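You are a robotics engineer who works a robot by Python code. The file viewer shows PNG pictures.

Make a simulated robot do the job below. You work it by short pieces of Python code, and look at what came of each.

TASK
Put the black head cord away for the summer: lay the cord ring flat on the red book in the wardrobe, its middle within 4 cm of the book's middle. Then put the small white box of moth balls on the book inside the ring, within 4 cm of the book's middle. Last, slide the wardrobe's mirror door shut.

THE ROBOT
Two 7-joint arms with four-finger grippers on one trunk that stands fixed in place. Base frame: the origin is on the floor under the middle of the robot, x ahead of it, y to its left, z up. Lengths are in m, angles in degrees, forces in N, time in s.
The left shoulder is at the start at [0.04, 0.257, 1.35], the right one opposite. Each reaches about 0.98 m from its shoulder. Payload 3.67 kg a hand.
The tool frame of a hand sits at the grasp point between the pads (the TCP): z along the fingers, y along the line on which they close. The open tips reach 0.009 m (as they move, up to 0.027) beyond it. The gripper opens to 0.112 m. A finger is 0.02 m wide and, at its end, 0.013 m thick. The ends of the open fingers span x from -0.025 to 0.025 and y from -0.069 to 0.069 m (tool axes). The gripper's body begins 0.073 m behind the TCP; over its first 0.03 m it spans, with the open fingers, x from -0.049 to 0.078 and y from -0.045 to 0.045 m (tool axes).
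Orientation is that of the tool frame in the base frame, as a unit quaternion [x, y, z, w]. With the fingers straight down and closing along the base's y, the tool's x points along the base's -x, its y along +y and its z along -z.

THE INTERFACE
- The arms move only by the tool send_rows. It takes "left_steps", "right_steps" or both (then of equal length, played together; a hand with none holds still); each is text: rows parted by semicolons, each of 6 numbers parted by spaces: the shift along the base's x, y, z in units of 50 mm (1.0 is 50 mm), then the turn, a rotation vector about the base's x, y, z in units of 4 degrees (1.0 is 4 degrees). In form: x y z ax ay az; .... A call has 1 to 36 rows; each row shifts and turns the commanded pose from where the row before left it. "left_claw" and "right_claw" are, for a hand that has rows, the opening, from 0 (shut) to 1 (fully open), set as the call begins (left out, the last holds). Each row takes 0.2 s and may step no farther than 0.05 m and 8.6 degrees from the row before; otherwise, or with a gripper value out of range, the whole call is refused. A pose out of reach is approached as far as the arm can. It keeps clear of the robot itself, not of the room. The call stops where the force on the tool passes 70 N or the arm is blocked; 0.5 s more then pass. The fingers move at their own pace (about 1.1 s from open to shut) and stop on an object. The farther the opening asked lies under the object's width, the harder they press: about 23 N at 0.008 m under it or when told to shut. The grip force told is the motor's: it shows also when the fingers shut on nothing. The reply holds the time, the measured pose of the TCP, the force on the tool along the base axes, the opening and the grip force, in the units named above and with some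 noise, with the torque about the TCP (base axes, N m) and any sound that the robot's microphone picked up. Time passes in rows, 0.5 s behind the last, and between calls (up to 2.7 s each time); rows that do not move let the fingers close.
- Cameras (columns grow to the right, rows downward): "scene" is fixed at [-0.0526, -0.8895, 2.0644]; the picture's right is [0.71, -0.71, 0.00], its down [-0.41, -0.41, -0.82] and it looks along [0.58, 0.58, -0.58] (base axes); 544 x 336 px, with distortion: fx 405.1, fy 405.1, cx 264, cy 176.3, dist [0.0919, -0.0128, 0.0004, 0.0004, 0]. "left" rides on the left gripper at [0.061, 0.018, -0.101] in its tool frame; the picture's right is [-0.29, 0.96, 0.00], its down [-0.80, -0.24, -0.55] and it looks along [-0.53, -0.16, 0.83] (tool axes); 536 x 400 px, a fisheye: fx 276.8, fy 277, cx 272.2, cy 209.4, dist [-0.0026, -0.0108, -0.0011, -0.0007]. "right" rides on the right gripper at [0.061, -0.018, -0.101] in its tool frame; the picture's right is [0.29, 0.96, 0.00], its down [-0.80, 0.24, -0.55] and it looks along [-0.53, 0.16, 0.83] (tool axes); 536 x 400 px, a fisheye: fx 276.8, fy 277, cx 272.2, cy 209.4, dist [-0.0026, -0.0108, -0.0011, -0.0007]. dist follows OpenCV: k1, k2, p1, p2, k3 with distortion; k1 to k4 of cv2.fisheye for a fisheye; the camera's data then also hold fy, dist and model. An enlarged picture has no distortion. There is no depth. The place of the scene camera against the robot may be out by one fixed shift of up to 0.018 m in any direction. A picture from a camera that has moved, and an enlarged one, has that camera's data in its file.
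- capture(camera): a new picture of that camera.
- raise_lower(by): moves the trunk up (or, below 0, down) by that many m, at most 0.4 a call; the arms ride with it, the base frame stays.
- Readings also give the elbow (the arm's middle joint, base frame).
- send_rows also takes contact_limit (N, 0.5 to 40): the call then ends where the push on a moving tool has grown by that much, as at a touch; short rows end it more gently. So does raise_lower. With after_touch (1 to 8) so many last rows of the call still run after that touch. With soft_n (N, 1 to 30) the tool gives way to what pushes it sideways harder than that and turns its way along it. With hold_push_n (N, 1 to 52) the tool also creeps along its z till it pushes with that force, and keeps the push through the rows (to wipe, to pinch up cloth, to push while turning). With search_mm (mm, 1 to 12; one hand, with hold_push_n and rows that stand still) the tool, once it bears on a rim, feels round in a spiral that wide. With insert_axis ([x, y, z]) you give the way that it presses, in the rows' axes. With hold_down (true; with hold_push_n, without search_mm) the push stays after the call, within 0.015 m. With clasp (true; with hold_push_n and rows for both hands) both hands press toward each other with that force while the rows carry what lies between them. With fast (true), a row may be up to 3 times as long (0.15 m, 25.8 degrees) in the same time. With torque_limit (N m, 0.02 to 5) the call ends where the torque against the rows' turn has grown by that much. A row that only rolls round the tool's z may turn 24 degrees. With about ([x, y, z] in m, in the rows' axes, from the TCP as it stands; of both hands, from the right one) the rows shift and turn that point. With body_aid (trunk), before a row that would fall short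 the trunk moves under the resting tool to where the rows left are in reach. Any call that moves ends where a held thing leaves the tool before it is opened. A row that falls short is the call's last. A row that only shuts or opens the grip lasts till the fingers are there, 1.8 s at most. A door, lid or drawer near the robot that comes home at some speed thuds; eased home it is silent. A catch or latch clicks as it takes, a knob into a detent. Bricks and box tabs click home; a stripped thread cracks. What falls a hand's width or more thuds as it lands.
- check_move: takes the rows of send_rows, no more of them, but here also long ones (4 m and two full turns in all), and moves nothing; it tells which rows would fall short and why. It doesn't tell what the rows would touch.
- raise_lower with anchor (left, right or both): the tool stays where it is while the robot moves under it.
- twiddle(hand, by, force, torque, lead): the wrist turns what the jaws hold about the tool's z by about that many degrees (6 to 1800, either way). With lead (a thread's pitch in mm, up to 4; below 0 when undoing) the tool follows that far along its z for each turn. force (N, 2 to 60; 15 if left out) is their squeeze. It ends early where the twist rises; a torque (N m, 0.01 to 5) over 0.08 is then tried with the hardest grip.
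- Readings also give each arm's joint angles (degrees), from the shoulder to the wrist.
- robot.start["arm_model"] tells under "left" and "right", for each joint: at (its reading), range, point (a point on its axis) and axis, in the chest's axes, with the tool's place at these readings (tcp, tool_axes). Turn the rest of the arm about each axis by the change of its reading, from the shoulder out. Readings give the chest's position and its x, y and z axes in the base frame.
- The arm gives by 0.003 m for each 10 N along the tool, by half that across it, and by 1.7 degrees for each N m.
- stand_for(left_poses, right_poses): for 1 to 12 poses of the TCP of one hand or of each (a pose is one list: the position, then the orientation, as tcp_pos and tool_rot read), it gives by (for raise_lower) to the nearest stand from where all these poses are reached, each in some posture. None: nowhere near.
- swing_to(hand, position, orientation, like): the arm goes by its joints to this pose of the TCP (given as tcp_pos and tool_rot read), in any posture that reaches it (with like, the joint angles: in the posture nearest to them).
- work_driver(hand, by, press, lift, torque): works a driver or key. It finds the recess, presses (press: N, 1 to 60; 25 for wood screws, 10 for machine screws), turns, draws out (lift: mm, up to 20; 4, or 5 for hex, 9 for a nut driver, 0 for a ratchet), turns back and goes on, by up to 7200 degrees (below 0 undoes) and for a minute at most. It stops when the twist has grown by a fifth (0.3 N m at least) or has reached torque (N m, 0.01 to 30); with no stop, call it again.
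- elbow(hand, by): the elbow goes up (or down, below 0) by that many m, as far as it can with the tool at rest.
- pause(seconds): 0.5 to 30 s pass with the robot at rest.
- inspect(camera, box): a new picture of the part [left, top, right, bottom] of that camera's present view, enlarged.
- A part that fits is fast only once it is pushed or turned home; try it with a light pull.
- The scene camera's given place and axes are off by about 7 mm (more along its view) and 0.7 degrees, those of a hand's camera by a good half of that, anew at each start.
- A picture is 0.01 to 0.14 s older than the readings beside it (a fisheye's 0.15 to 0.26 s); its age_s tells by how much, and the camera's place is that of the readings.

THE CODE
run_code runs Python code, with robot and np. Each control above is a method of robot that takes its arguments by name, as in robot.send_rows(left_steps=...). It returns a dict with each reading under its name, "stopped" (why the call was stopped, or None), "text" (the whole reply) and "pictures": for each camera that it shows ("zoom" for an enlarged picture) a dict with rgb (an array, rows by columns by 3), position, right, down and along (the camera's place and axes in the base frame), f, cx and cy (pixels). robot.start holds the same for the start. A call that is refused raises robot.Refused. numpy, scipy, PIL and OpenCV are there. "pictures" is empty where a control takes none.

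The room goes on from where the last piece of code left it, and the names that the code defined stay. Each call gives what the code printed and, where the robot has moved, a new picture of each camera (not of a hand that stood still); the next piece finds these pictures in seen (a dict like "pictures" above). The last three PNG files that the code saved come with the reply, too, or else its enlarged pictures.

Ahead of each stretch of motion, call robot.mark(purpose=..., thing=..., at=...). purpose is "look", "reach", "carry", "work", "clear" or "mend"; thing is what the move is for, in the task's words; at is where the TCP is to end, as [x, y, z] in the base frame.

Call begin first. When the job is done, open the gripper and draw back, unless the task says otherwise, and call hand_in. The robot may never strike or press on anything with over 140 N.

Request:
begin()

```text
The code runs in /workdir/runs/start0.
clock: 0.0
left_tcp_pos: [0.4164, 0.1064, 1.637]
left_tool_rot: [0.0, 1.0, 0.0, 0.001]
left_wrist_force: [-0.2, 0.0, -0.6]
left_ft_torque: [0.02, 0.01, 0.01]
left_finger_gap: 0.1119
left_grasp_force: 0.0
left_joint angles: [160.1, 21.9, -116.0, 72.4, -30.5, 114.7, -131.2]
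left_elbow: [0.1677, 0.3644, 1.6627]
right_tcp_pos: [0.2955, -0.1945, 1.6366]
right_tool_rot: [0.001, 1.0, 0.002, 0.001]
right_wrist_force: [0.0, -0.5, 0.0]
right_ft_torque: [0.0, -0.04, -0.03]
right_finger_gap: 0.112
right_grasp_force: 0.1
right_joint angles: [5.1, 146.3, 47.4, 92.8, -20.0, 114.9, -135.1]
right_elbow: [0.0329, -0.4306, 1.6547]
trunk travel left (down, up): [-0.47, 0.044]
chest position: [0.0034, -0.0003, 1.3539]
chest axes: [[1.0, 0.0, -0.0028], [0.0, 1.0, 0.0004], [0.0028, -0.0004, 1.0]]
at 0 s; pictures: scene, right, left
```

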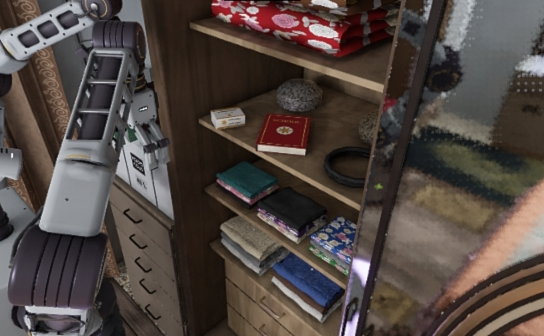

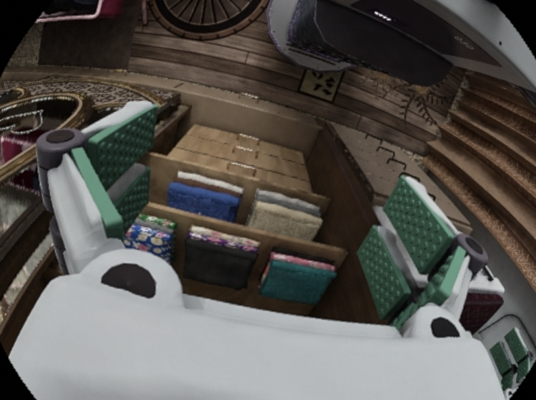

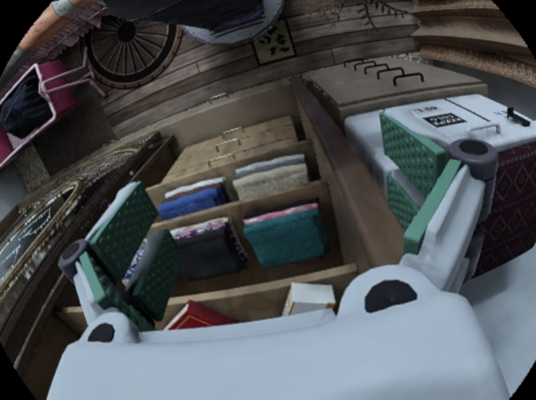

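```python
import json
print(robot.start.keys())
for k,v in robot.start['pictures'].items():
    print(k,{a:(b if a!='rgb' else b.shape) for a,b in v.items()})
print(json.dumps(robot.start['arm_model'],default=lambda x: np.array(x).tolist()))
from PIL import Image
s=robot.start['pictures']['scene']
Image.fromarray(s['rgb']).resize((1632,1008),Image.LANCZOS).save('scene.png')
z=robot.inspect(camera='scene',box=[180,60,400,220])
print({a:(b if a!='rgb' else b.shape) for a,b in z['pictures']['zoom'].items()})
Image.fromarray(z['pictures']['zoom']['rgb']).save('z1.png')
z1=z['pictures']['zoom']
```

```text
dict_keys(['stopped', 'text', 'clock', 'left_tcp_pos', 'left_tool_rot', 'left_wrist_force', 'left_ft_torque', 'left_finger_gap', 'left_grasp_force', 'left_joint angles', 'left_elbow', 'right_tcp_pos', 'right_tool_rot', 'right_wrist_force', 'right_ft_torque', 'right_finger_gap', 'right_grasp_force', 'right_joint angles', 'right_elbow', 'trunk travel left (down, up)', 'chest position', 'chest axes', 'pictures', 'arm_model'])
scene {'position': array([-0.0526, -0.8895,  2.0644]), 'right': array([ 0.7076, -0.7067,  0.    ]), 'down': array([-0.4086, -0.4091, -0.8159]), 'along': array([ 0.5766,  0.5773, -0.5782]), 'f': 405.1, 'cx': 264.0, 'cy': 176.3, 'fy': 405.1, 'dist': array([ 0.0919, -0.0128,  0.0004,  0.0004,  0.    ]), 'model': 'radial', 'age_s': 0.083, 'rgb': (336, 544, 3)}
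right {'position': array([ 0.2338, -0.2113,  1.7364]), 'right': array([-0.2863,  0.9582,  0.0028]), 'down': array([0.7963, 0.2363, 0.5568]), 'along': array([ 0.5328,  0.1616, -0.8306]), 'f': 276.8, 'cx': 272.2, 'cy': 209.4, 'fy': 277.0, 'dist': array([-0.0026, -0.0108, -0.0011, -0.0007]), 'model': 'fisheye', 'age_s': 0.231, 'rgb': (400, 536, 3)}
left {'position': array([0.3556, 0.1248, 1.7373]), 'right': array([ 2.881e-01,  9.577e-01, -8.000e-04]), 'down': array([ 0.7979, -0.2394,  0.5532]), 'along': array([ 0.5295, -0.16  , -0.833 ]), 'f': 276.8, 'cx': 272.2, 'cy': 209.4, 'fy': 277.0, 'dist': array([-0.0026, -0.0108, -0.0011, -0.0007]), 'model': 'fisheye', 'age_s': 0.215, 'rgb': (400, 536, 3)}
{"left": {"at": [160.1, 21.86, -116.04, 72.43, -30.51, 114.75, -131.21], "range": [[-66.0, 170.0], [-23.0, 147.0], [-147.0, 147.0], [2.0, 144.0], [-164.0, 164.0], [-115.0, 115.0], [-172.0, 172.0]], "point": [[0.0362, 0.1817, -0.0041], [0.0362, 0.2571, -0.0041], [0.0693, 0.2964, 0.088], [0.1634, 0.3612, 0.3083], [0.2442, 0.2935, 0.3876], [0.4062, 0.1081, 0.5025], [0.4065, 0.1081, 0.4475]], "axis": [[0.0, -1.0, 0.0004], [-0.9412, 0.0001, 0.3378], [-0.3135, -0.3727, -0.8734], [0.7905, 0.4072, -0.4575], [-0.5963, 0.6824, -0.4228], [0.7521, 0.659, 0.0029], [-0.0052, 0.0016, 1.0]], "slides": [false, false, false, false, false, false, false], "tcp": [0.4074, 0.1078, 0.281], "tool_axes": [[-1.0, -0.0002, -0.0052], [-0.0002, 1.0, -0.0016], [0.0052, -0.0016, -1.0]]}, "right": {"at": [5.1, 146.29, 47.42, 92.78, -20.02, 114.88, -135.05], "range": [[-66.0, 170.0], [-23.0, 147.0], [-147.0, 147.0], [2.0, 144.0], [-164.0, 164.0], [-115.0, 115.0], [-172.0, 172.0]], "point": [[0.0362, -0.1805, -0.0039], [0.0362, -0.256, -0.0039], [0.0282, -0.3144, 0.0835], [0.03, -0.4311, 0.3025], [0.1103, -0.3663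, 0.3847], [0.2839, -0.1928, 0.501], [0.2844, -0.1926, 0.446]], "axis": [[0.0, -1.0, 0.0004], [-0.9958, 0.0, -0.0917], [-0.0763, -0.5546, 0.8286], [-0.7677, 0.563, 0.3061], [0.6392, 0.6389, 0.428], [-0.7058, 0.7085, -0.0035], [0.0082, 0.0032, -1.0]], "slides": [false, false, false, false, false, false, false], "tcp": [0.2857, -0.1921, 0.2795], "tool_axes": [[-1.0, 0.001, -0.0082], [0.001, 1.0, 0.0032], [0.0082, 0.0032, -1.0]]}}
{'position': array([-0.0526, -0.8895,  2.0644]), 'right': array([ 0.7076, -0.7067,  0.    ]), 'down': array([-0.4086, -0.4091, -0.8159]), 'along': array([ 0.5766,  0.5773, -0.5782]), 'f': 847.4, 'cx': 218.7, 'cy': 241.5, 'age_s': 0.083, 'rgb': (333, 544, 3)}
at 0 s; pictures: scene.png, z1.png
```

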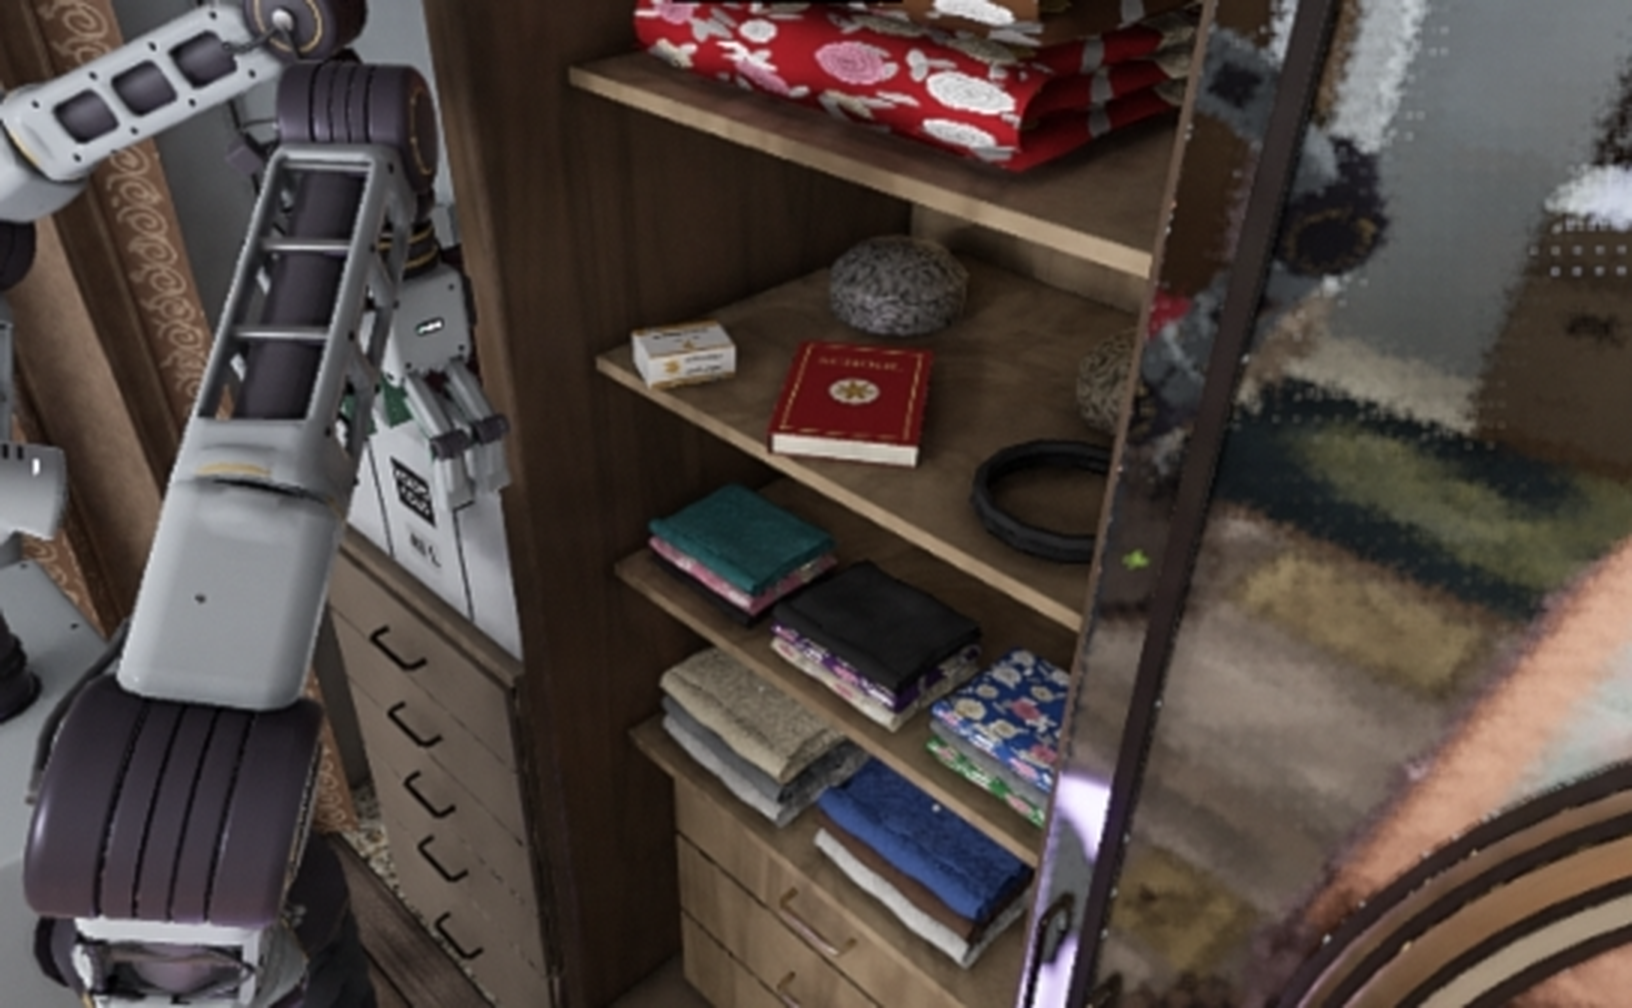

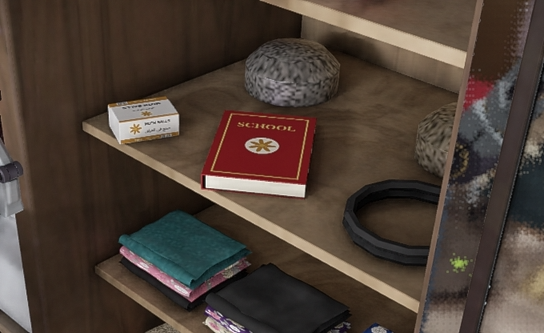

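```python
import cv2
P0=robot.start['pictures']
for k in ['left','right']:
    Image.fromarray(P0[k]['rgb']).resize((1608,1200),Image.LANCZOS).save(k+'.png')
def ray(c,u,v):
    m=c.get('model')
    K=np.array([[c['f'],0,c['cx']],[0,c.get('fy',c['f']),c['cy']],[0,0,1.]])
    p=np.array([[[u,v]]],float)
    if m=='fisheye':
        xd=(u-c['cx'])/c['f']; yd=(v-c['cy'])/c['fy']; td=np.hypot(xd,yd); t=td; k=c['dist']
        for i in range(20):
            t=t-(t*(1+k[0]*t**2+k[1]*t**4+k[2]*t**6+k[3]*t**8)-td)/(1+3*k[0]*t**2+5*k[1]*t**4+7*k[2]*t**6+9*k[3]*t**8)
        d=np.array([np.sin(t)*xd/max(td,1e-9),np.sin(t)*yd/max(td,1e-9),np.cos(t)])
    elif m=='radial':
        q=cv2.undistortPoints(p,K,np.array(c['dist']))[0,0]; d=np.array([q[0],q[1],1])
    else:
        d=np.array([(u-c['cx'])/c['f'],(v-c['cy'])/c['f'],1])
    d=d[0]*np.array(c['right'])+d[1]*np.array(c['down'])+d[2]*np.array(c['along'])
    return np.array(c['position']),d/np.linalg.norm(d)
def proj(c,X):
    X=np.array(X,float)-c['position']; q=np.array([X@c['right'],X@c['down'],X@c['along']])
    m=c.get('model')
    if m=='fisheye':
        r=np.hypot(q[0],q[1]); t=np.arctan2(r,q[2]); k=c['dist']
        td=t*(1+k[0]*t**2+k[1]*t**4+k[2]*t**6+k[3]*t**8)
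        return np.array([c['cx']+c['f']*td*q[0]/r,c['cy']+c['fy']*td*q[1]/r])
    x,y=q[0]/q[2],q[1]/q[2]
    if m=='radial':
        k1,k2,p1,p2,k3=c['dist']; r2=x*x+y*y; s=1+k1*r2+k2*r2**2+k3*r2**3
        x,y=x*s+2*p1*x*y+p2*(r2+2*x*x), y*s+p1*(r2+2*y*y)+2*p2*x*y
    return np.array([c['cx']+c['f']*x,c['cy']+c.get('fy',c['f'])*y])
def tri(*obs):
    A=np.zeros((3,3));b=np.zeros(3);R=[]
    for c,u,v in obs:
        o,d=ray(c,u,v);M=np.eye(3)-np.outer(d,d);A+=M;b+=M@o;R.append((o,M))
    X=np.linalg.solve(A,b)
    return X.round(4),[round(float(np.linalg.norm(M@(X-o))),4) for o,M in R]
def onp(c,u,v,ax,val):
    o,d=ray(c,u,v);return (o+d*(val-o[ax])/d[ax]).round(4)
np.set_printoptions(suppress=True,precision=4)
```

```text
at 0 s; pictures: left.png, right.png
```

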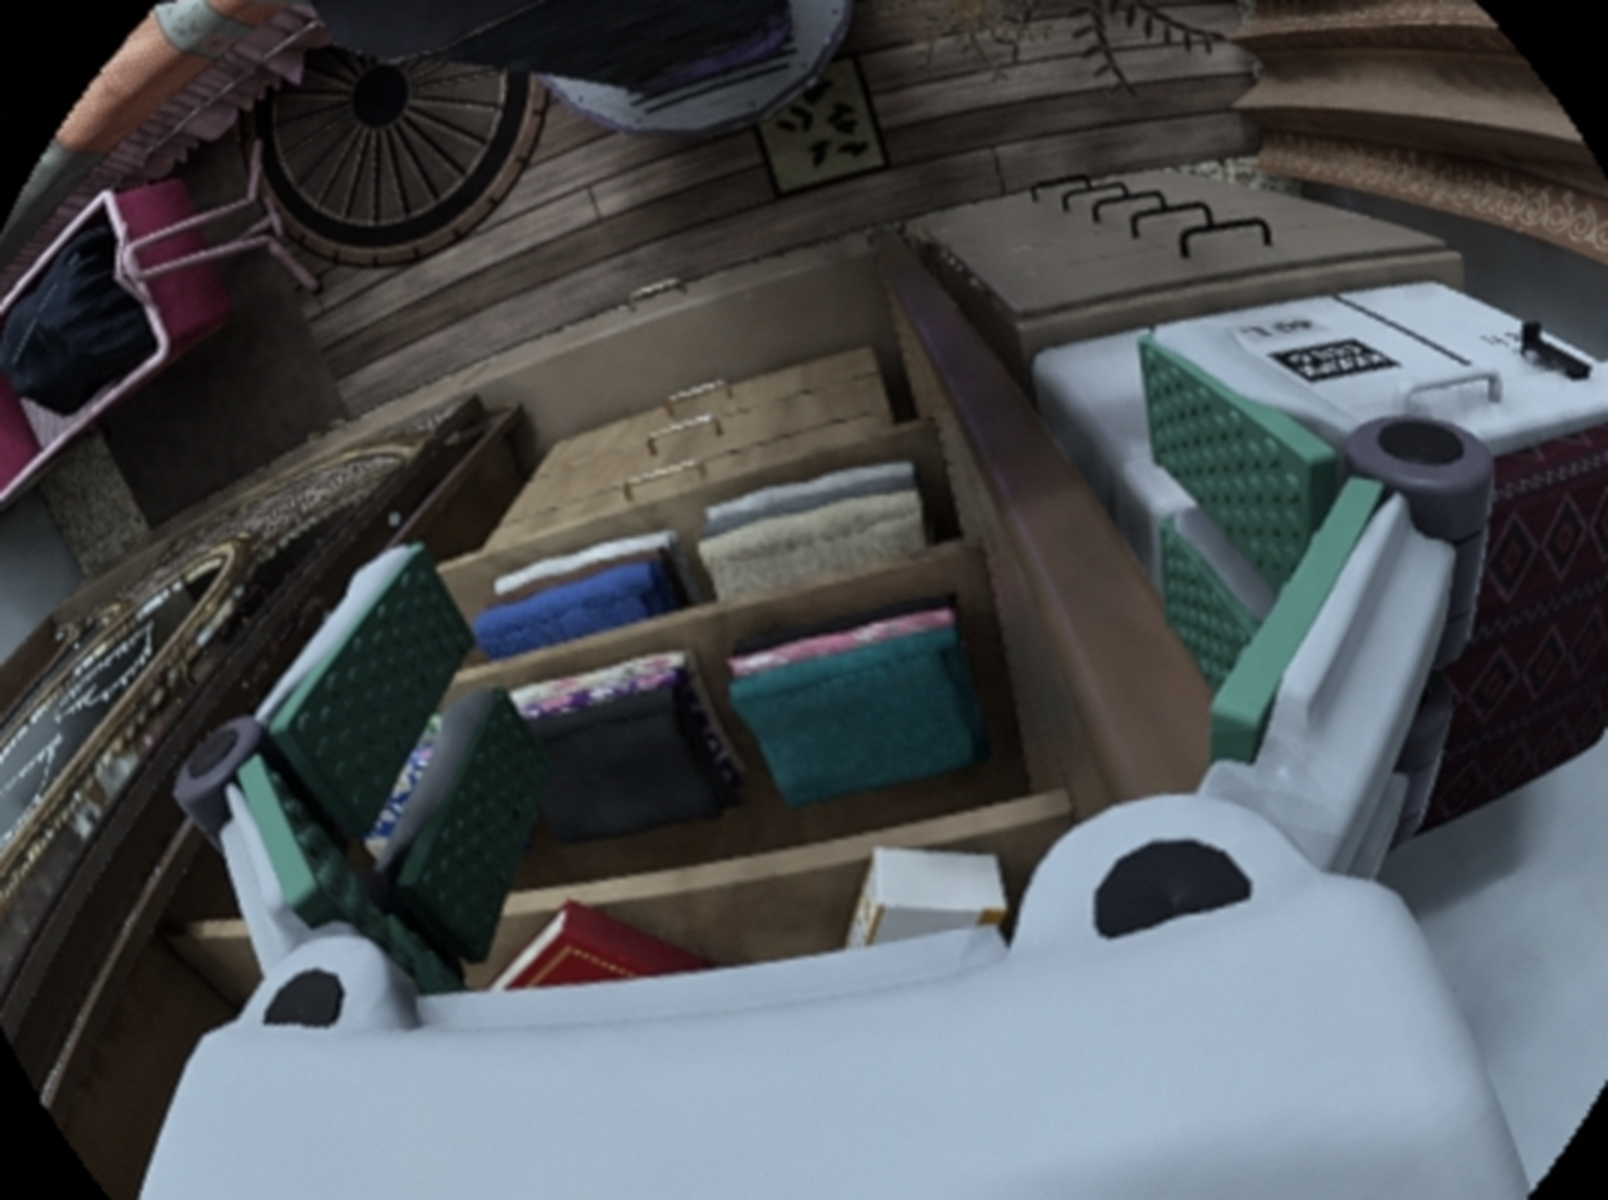

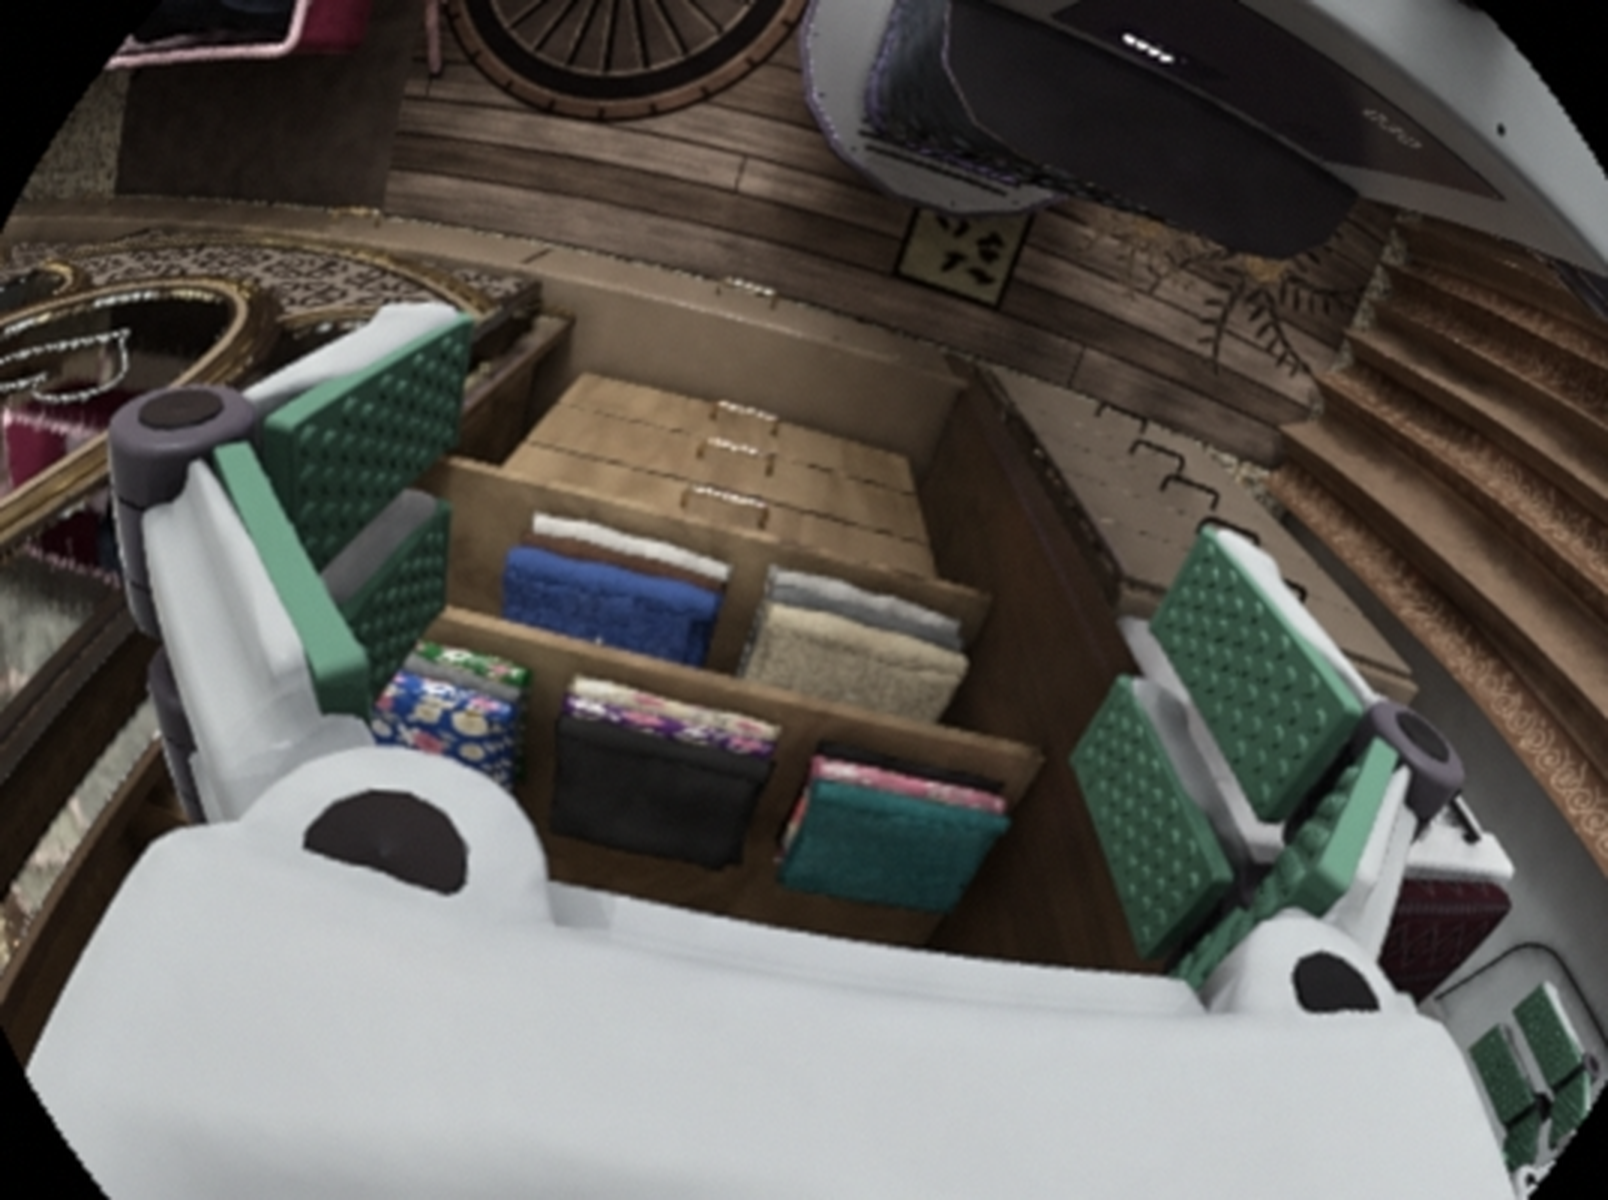

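```python
S,L,R=P0['scene'],P0['left'],P0['right']
def u3(c,u,v): return (c,(u+.5)/3-.5,(v+.5)/3-.5)
print('main shelf FL top',tri(u3(S,598,358),u3(L,1070,812)))
print('book corner',tri(u3(S,770,430),u3(L,570,901)))
print('low shelf FL',tri(u3(S,616,565),u3(L,980,550),u3(R,1042,760)), tri(u3(L,980,550),u3(R,1042,760)))
print('low2 shelf FL',tri(u3(S,632,730),u3(L,932,425),u3(R,993,598)),tri(u3(L,932,425),u3(R,993,598)))
print('teal corner', tri(u3(S,650,527),u3(L,953,632),u3(R,1006,822)),tri(u3(L,953,632),u3(R,1006,822)))
print('teal corner2', tri(u3(S,752,590),u3(L,730,685),u3(R,815,785)),tri(u3(L,730,685),u3(R,815,785)))
print('box bottom corner', tri(u3(S,648,388),u3(L,876,849)))
print('box bottom corner2', tri(u3(S,635,362),u3(L,995,855)))
print('base corner', tri(u3(L,520,405),u3(R,572,318)))
print('door corner', tri(u3(L,478,395),u3(R,540,283)))
for box,name in [([320,0,544,336],'a'),([320,230,440,336],'b'),([190,90,320,170],'c')]:
    z=robot.inspect(camera='scene',box=box)['pictures']['zoom']; globals()['z'+name]=z
    Image.fromarray(z['rgb']).resize((z['rgb'].shape[1]*2,z['rgb'].shape[0]*2),Image.LANCZOS).save(name+'.png')
    print(z['rgb'].shape,z['f'])
```

```text
main shelf FL top (array([0.6908, 0.1634, 1.4237]), [0.0151, 0.0151])
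book corner (array([ 0.68  , -0.1262,  1.4426]), [0.0043, 0.0043])
low shelf FL (array([0.6936, 0.1636, 1.1304]), [0.0231, 0.0096, 0.0142]) (array([0.6944, 0.1599, 1.15  ]), [0.0012, 0.0012])
low2 shelf FL (array([0.6906, 0.1631, 0.8308]), [0.019, 0.0094, 0.0118]) (array([0.6879, 0.1573, 0.8602]), [0.0002, 0.0002])
teal corner (array([0.7215, 0.1236, 1.1979]), [0.0233, 0.0084, 0.0151]) (array([0.7238, 0.1219, 1.2137]), [0.0027, 0.0027])
teal corner2 (array([ 0.7223, -0.0625,  1.1976]), [0.0217, 0.0068, 0.0149]) (array([ 0.7286, -0.0623,  1.207 ]), [0.004, 0.004])
box bottom corner (array([0.6781, 0.0572, 1.4304]), [0.0147, 0.0147])
box bottom corner2 (array([0.708 , 0.1181, 1.4283]), [0.014, 0.014])
base corner (array([ 0.6278, -0.5302,  0.3288]), [0.0069, 0.0069])
door corner (array([ 0.5786, -0.6006,  0.3283]), [0.0057, 0.0057])
(333, 544, 3) 407.9
(333, 544, 3) 1289.4
(333, 544, 3) 1691.4
at 0 s; pictures: a.png, b.png, c.png
```

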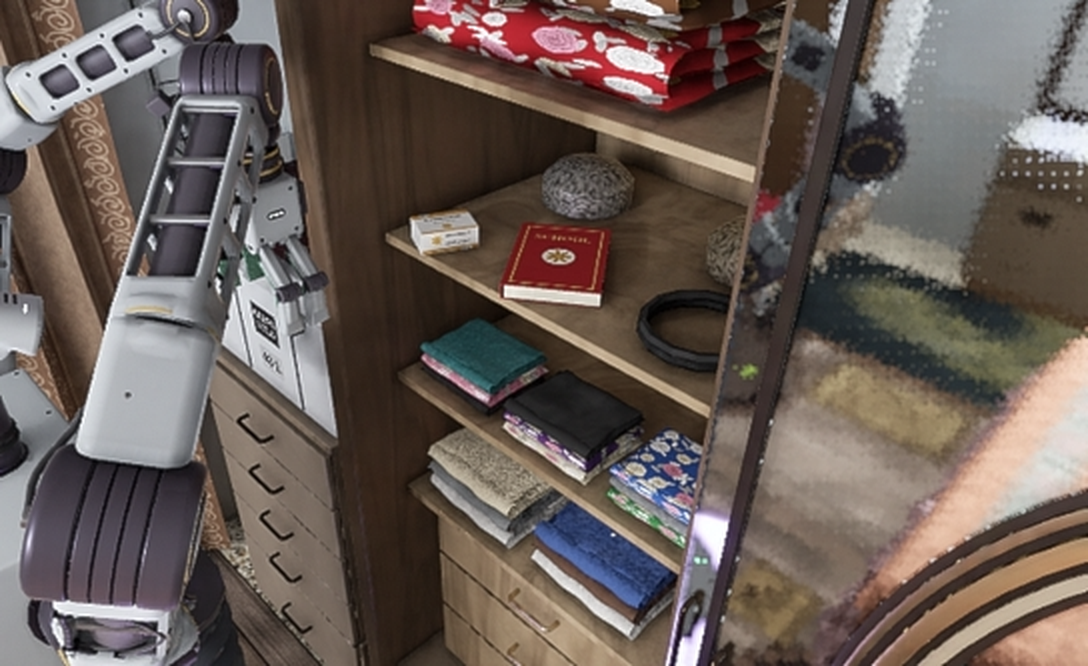

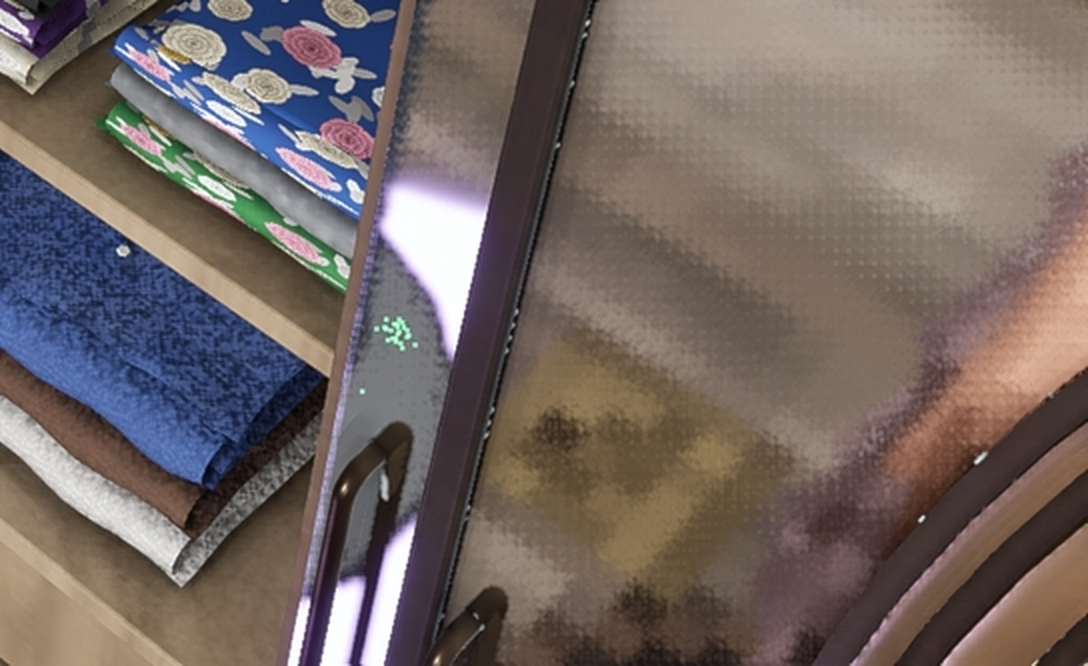

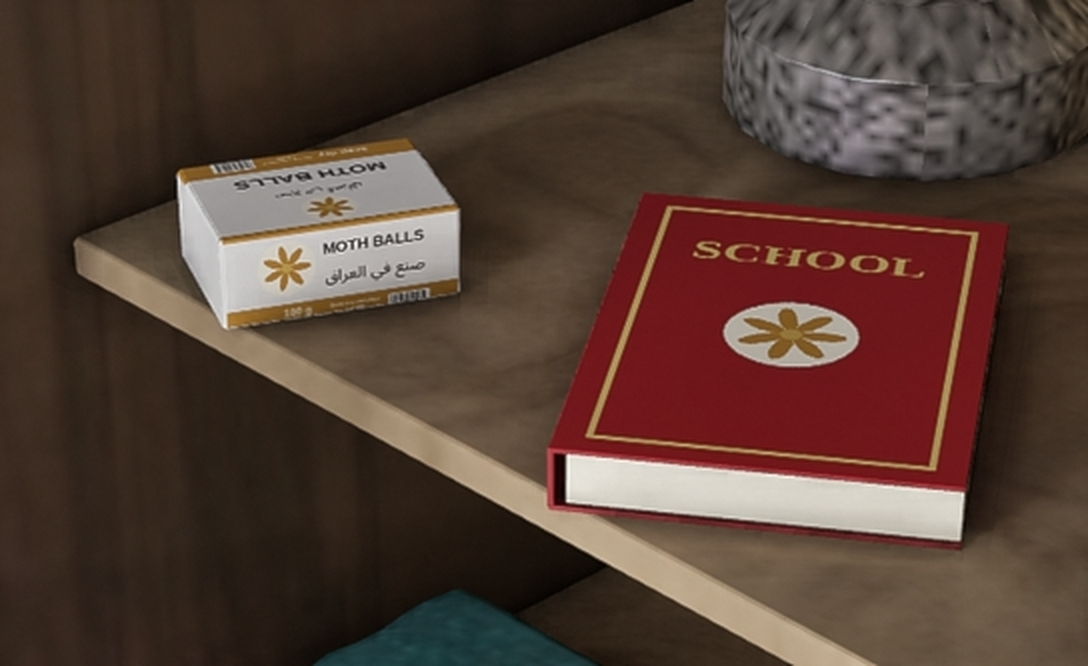

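```python
def zoom(cam,box,name,sc=2):
    z=robot.inspect(camera=cam,box=box)['pictures']['zoom']
    Image.fromarray(z['rgb']).resize((z['rgb'].shape[1]*sc,z['rgb'].shape[0]*sc),Image.LANCZOS).save(name+'.png')
    print(name,z['rgb'].shape,z['f'],z['cx'],z['cy'],z['along'])
    return z
zl1=zoom('left',[150,220,380,345],'zl1')
zl2=zoom('left',[140,100,350,260],'zl2')
zr1=zoom('right',[130,110,360,300],'zr1')
```

```text
zl1 (536, 536, 3) 551.1 287.1 98.0 [ 0.5295 -0.16   -0.833 ]
zl2 (536, 536, 3) 624.9 344.6 347.7 [ 0.5295 -0.16   -0.833 ]
zr1 (536, 536, 3) 570.0 339.5 279.3 [ 0.5328  0.1616 -0.8306]
at 0 s; pictures: zl1.png, zl2.png, zr1.png
```

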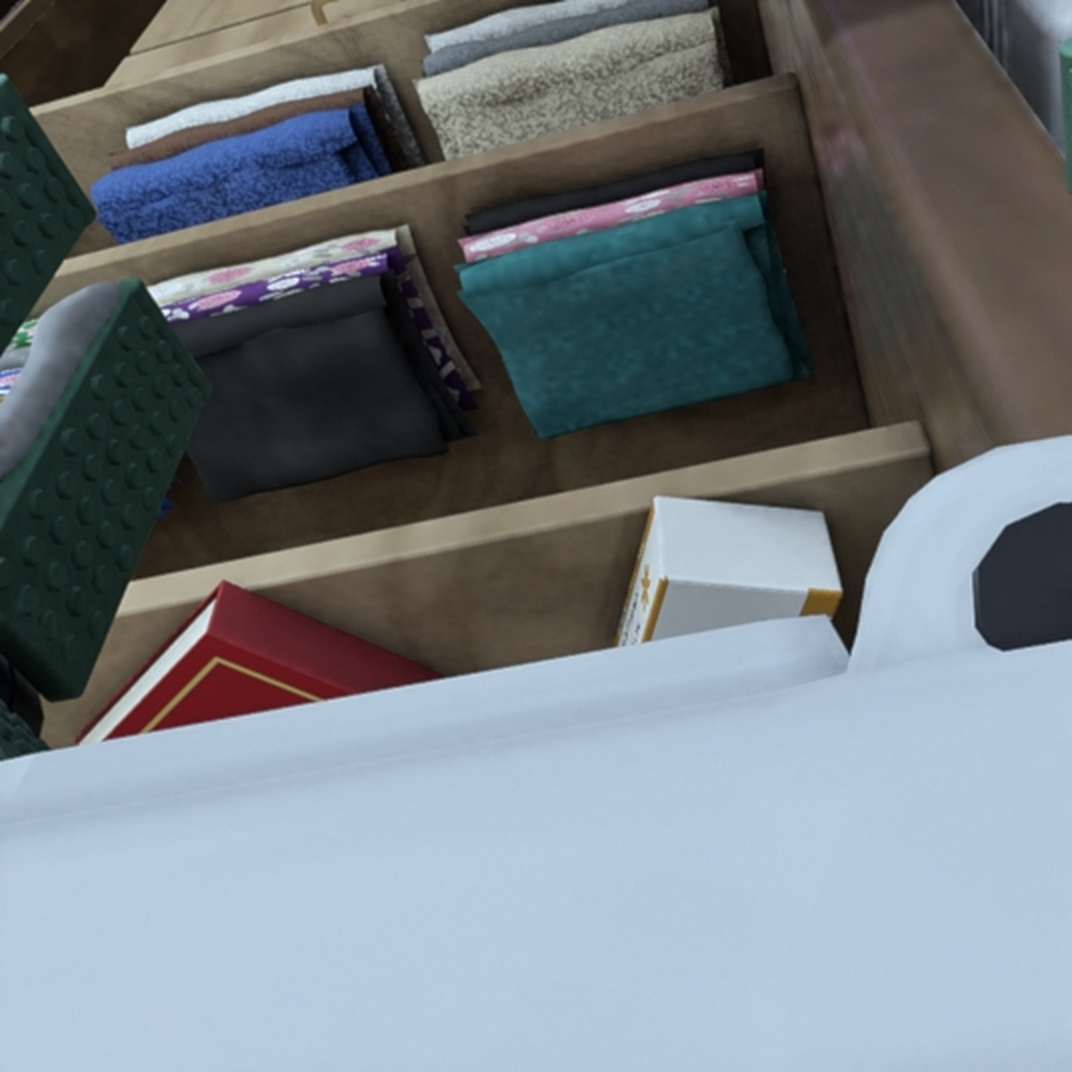

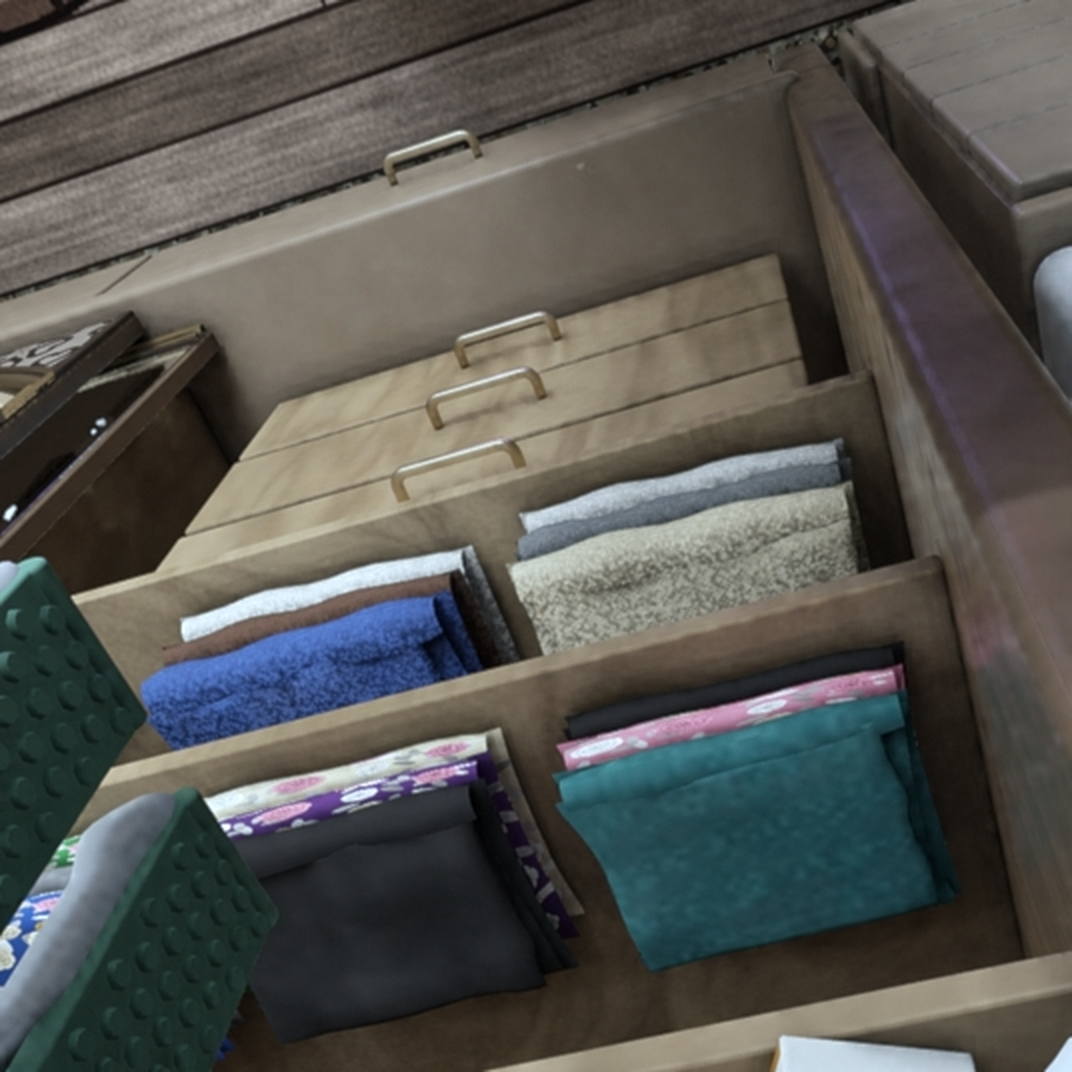

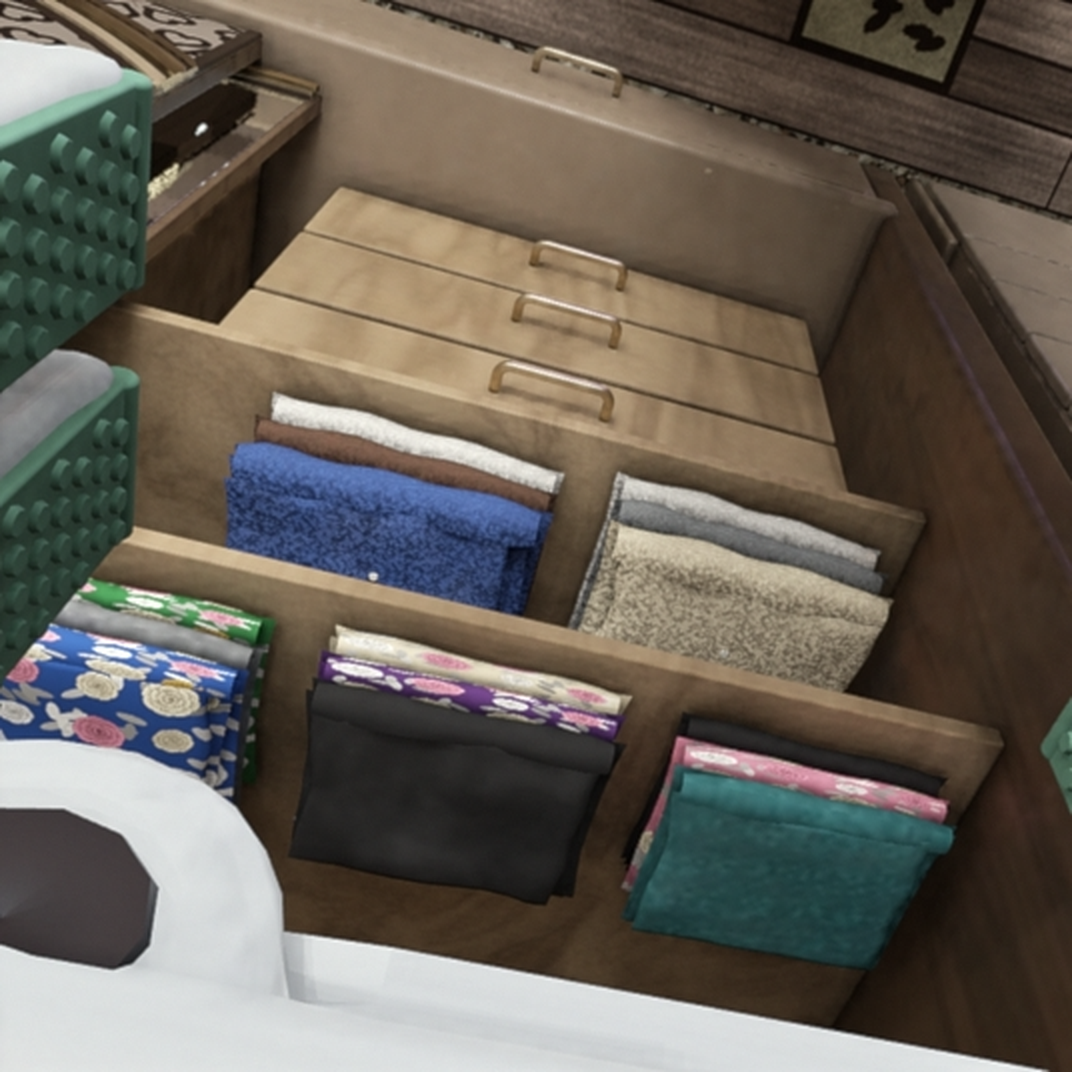

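```python
zs2=zoom('scene',[195,150,375,336],'zs2')
zs3=zoom('scene',[300,100,410,215],'zs3')
zs4=zoom('scene',[130,0,400,130],'zs4')
```

```text
zs2 (333, 544, 3) 734.0 234.4 47.5 [ 0.5766  0.5773 -0.5782]
zs3 (333, 544, 3) 1175.9 10.5 220.6 [ 0.5766  0.5773 -0.5782]
zs4 (333, 544, 3) 825.0 270.1 353.0 [ 0.5766  0.5773 -0.5782]
at 0 s; pictures: zs2.png, zs3.png, zs4.png
```

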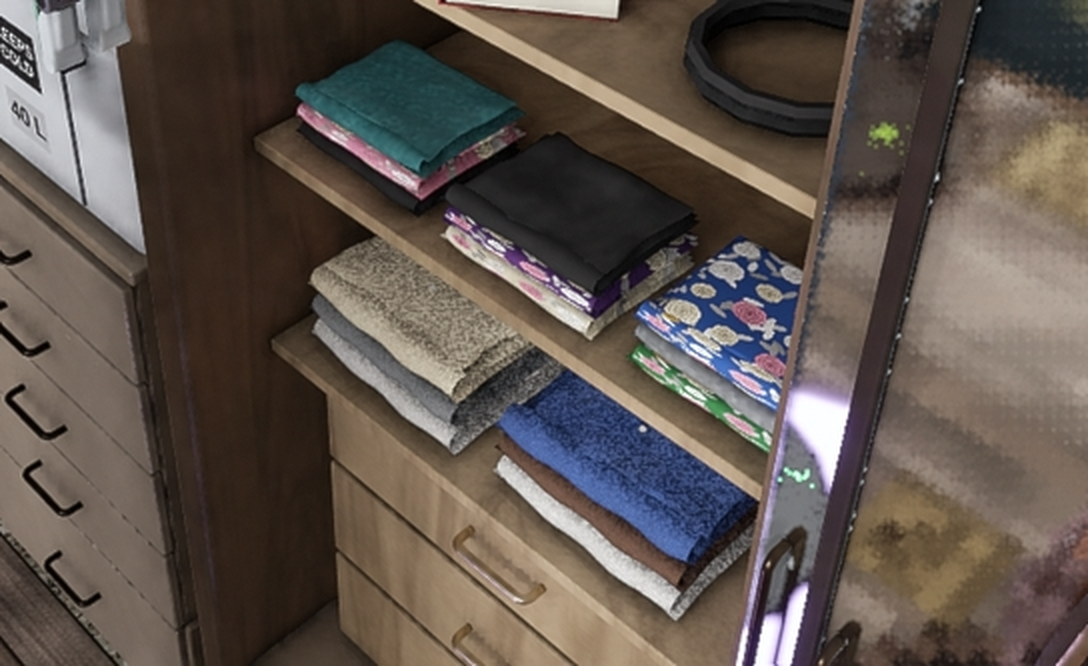

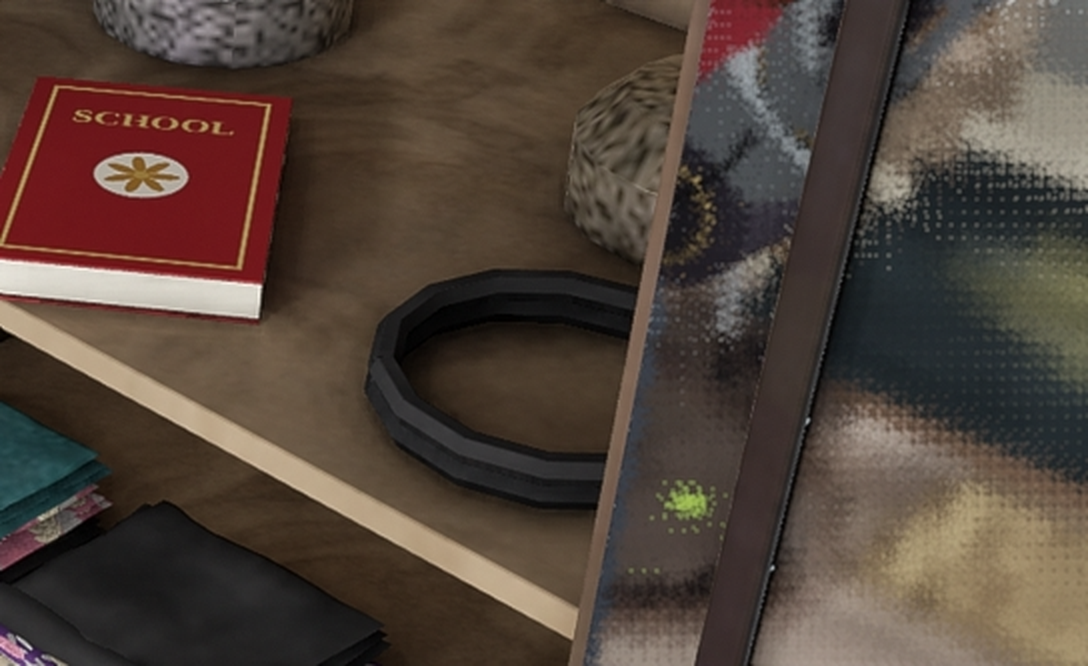

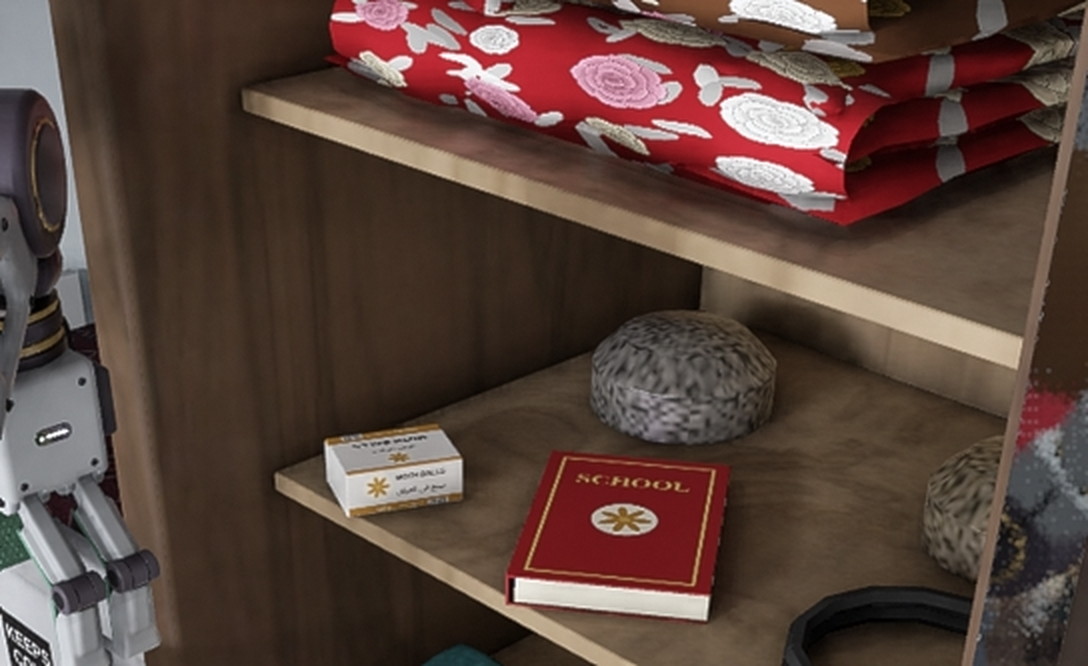

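```python
from scipy.optimize import least_squares
from scipy.spatial.transform import Rotation as Rot
def h(c,u,v,s=2): return (c,(u+.5)/s-.5,(v+.5)/s-.5)
for c in [S,z1,za,zb,zc,zs2,zs3,zs4]: c['g']='S'
for c in [L,zl1,zl2]: c['g']='L'
for c in [R,zr1]: c['g']='R'
pts={
'sFLt':[h(zc,77,241),h(zl1,932,453)],
'sFLb':[h(zc,78,273),h(zl1,919,421)],
'bkb':[h(zc,549,508),h(zl1,224,581)],
'bkt':[h(zc,549,448),h(zl1,208,634)],
'bkg':[h(zc,588,436),h(zl1,218,659)],
'bxb':[h(zc,226,329),h(zl1,656,497)],
'bxt':[h(zc,220,240),h(zl1,666,579)],
'bxt2':[h(zc,178,171),h(zl1,840,592)],
'l1':[h(zs2,255,138),h(zl1,798,86),h(zr1,1002,744)],
'l2':[h(zs2,273,339),h(zl2,873,378),h(zr1,926,519)],
'mb':[h(zs2,642,428),h(zr1,373,576)],
'h1':[h(zs2,470,531),h(zl2,520,464),h(zr1,605,417)],
'h2':[h(zs2,541,588),h(zl2,403,499),h(zr1,495,389)],
'h3':[h(zs2,468,628),h(zl2,541,396),h(zr1,613,344)],
'pf':[h(zs2,533,290),h(zl1,229,275),h(zr1,446,661)],
'pf2':[h(zs2,750,315),h(zr1,97,732)],
'wc':[h(zs2,677,620),h(zl2,181,620),h(zr1,273,393)],
'sp':[h(zl2,581,166),h(zr1,708,170)],
'dc':[h(zl2,132,311),h(zr1,260,33)],
'mdc':[h(zl2,219,347),h(zr1,319,117)],
}
def corr(c,p):
    Rm=Rot.from_rotvec(p[3:]).as_matrix(); d=dict(c)
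    d['position']=np.array(c['position'])+p[:3]
    for k in ['right','down','along']: d[k]=Rm@np.array(c[k])
    return d
names=list(pts)
X0=np.array([tri(*pts[n])[0] for n in names])
sig={'S':[.011]*3+[np.radians(.6)]*3,'L':[.003]*3+[np.radians(.3)]*3,'R':[.003]*3+[np.radians(.3)]*3}
def res(x):
    cp={g:x[6*i:6*i+6] for i,g in enumerate('SLR')}; X=dict(zip(names,x[18:].reshape(-1,3))); r=[]
    for n in names:
        for c,u,v in pts[n]:
            r+=list((proj(corr(c,cp[c['g']]),X[n])-[u,v])/1.0)
    for g in 'SLR': r+=list(cp[g]/sig[g])
    r+=[(X['sFLt'][2]-X['bkb'][2])/.002,(X['sFLt'][2]-X['bxb'][2])/.002,(X['h1'][2]-X['h2'][2])/.002,(X['bxt'][2]-X['bxt2'][2])/.002]
    r+=list((X['l1']-X['l2'])[:2]/.002)+list((X['l1']-X['sFLt'])[:2]/.002)
    return np.array(r)
o=least_squares(res,np.r_[np.zeros(18),X0.ravel()],loss='soft_l1')
CP={g:o.x[6*i:6*i+6] for i,g in enumerate('SLR')}
for g in CP: print(g,CP[g][:3],np.degrees(CP[g][3:]))
XX=dict(zip(names,o.x[18:].reshape(-1,3)))
for n in names: print(n,XX[n])
print(np.abs(o.fun).max(),o.fun.std())
def hc(c,u,v,s=2): return h(corr(c,CP[c['g']]),u,v,s)
zs=XX['sFLt'][2]; zb_=XX['bkt'][2]; zx=XX['bxt'][2]
print('book',[onp(*hc(zc,*p),2,zb_) for p in [(549,448),(966,490),(1008,224),(643,194)]])
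print('box',[onp(*hc(zc,*p),2,zx) for p in [(220,240),(460,206),(409,138),(178,171)]])
print('shelf edge',[onp(*hc(zs3,*p),2,zs) for p in [(0,301),(300,460),(578,608)]])
print('upper shelf',[onp(*hc(zs4,*p),0,XX['sFLt'][0]) for p in [(243,90),(243,108),(1022,340),(1018,370)]])
print('ring top',[onp(*hc(zs3,*p),2,zs+.026) for p in [(380,360),(392,325),(440,292),(505,278),(580,280),(636,294),(400,400),(450,440),(530,463),(600,466)]])
print('back',onp(*hc(zs4,1005,415),2,zs),onp(*hc(zs4,760,318),2,zs))
```

```text
S [ 0.0071 -0.0031  0.0121] [ 0.1261 -1.0487  0.1283]
L [-0.0006 -0.0005 -0.0006] [ 0.1622 -0.3166  0.0577]
R [0.0001 0.0008 0.    ] [ 0.0428  0.2087 -0.2132]
sFLt [0.6982 0.1653 1.4406]
sFLb [0.6968 0.1648 1.4253]
bkb [ 0.6886 -0.1285  1.4412]
bkt [ 0.6887 -0.1284  1.4664]
bkg [ 0.7048 -0.1321  1.4666]
bxb [0.6905 0.0584 1.4419]
bxt [0.6909 0.0594 1.4804]
bxt2 [0.7176 0.119  1.4802]
l1 [0.6979 0.1651 1.1436]
l2 [0.6973 0.1653 0.8466]
mb [ 0.8074 -0.2978  0.9711]
h1 [ 0.7286 -0.1353  0.7391]
h2 [ 0.7295 -0.2436  0.7393]
h3 [ 0.731  -0.1352  0.5611]
pf [ 0.7196 -0.2214  1.1602]
pf2 [ 0.7818 -0.4133  1.2193]
wc [ 0.7304 -0.4178  0.8552]
sp [ 0.5877 -0.0628  0.2951]
dc [ 0.5857 -0.6075  0.2969]
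mdc [ 0.6514 -0.5257  0.3159]
1.7478997337085604 0.43772276054916626
book [array([ 0.6885, -0.1285,  1.4664]), array([ 0.7746, -0.2519,  1.4664]), array([ 0.9489, -0.1263,  1.4664]), array([ 0.8611, -0.0048,  1.4664])]
box [array([0.6913, 0.0598, 1.4804]), array([0.7796, 0.0174, 1.4804]), array([0.8075, 0.0789, 1.4804]), array([0.7185, 0.1197, 1.4804])]
shelf edge [array([ 0.6958, -0.1415,  1.4406]), array([ 0.6965, -0.3437,  1.4406]), array([ 0.6967, -0.4998,  1.4406])]
upper shelf [array([0.6982, 0.1649, 1.7562]), array([0.6982, 0.1669, 1.7427]), array([ 0.6982, -0.4997,  1.7554]), array([ 0.6982, -0.5005,  1.7393])]
ring top [array([ 0.7596, -0.3389,  1.4666]), array([ 0.7896, -0.323 ,  1.4666]), array([ 0.8327, -0.3201,  1.4666]), array([ 0.8681, -0.3348,  1.4666]), array([ 0.8943, -0.3626,  1.4666]), array([ 0.9032, -0.3903,  1.4666]), array([ 0.7385, -0.3672,  1.4666]), array([ 0.7285, -0.4038,  1.4666]), array([ 0.7397, -0.4402,  1.4666]), array([ 0.7607, -0.4637,  1.4666])]
back [ 1.2563 -0.2017  1.4406] [1.2795 0.1061 1.4406]
at 0 s; pictures: none, as the robot has not moved
```

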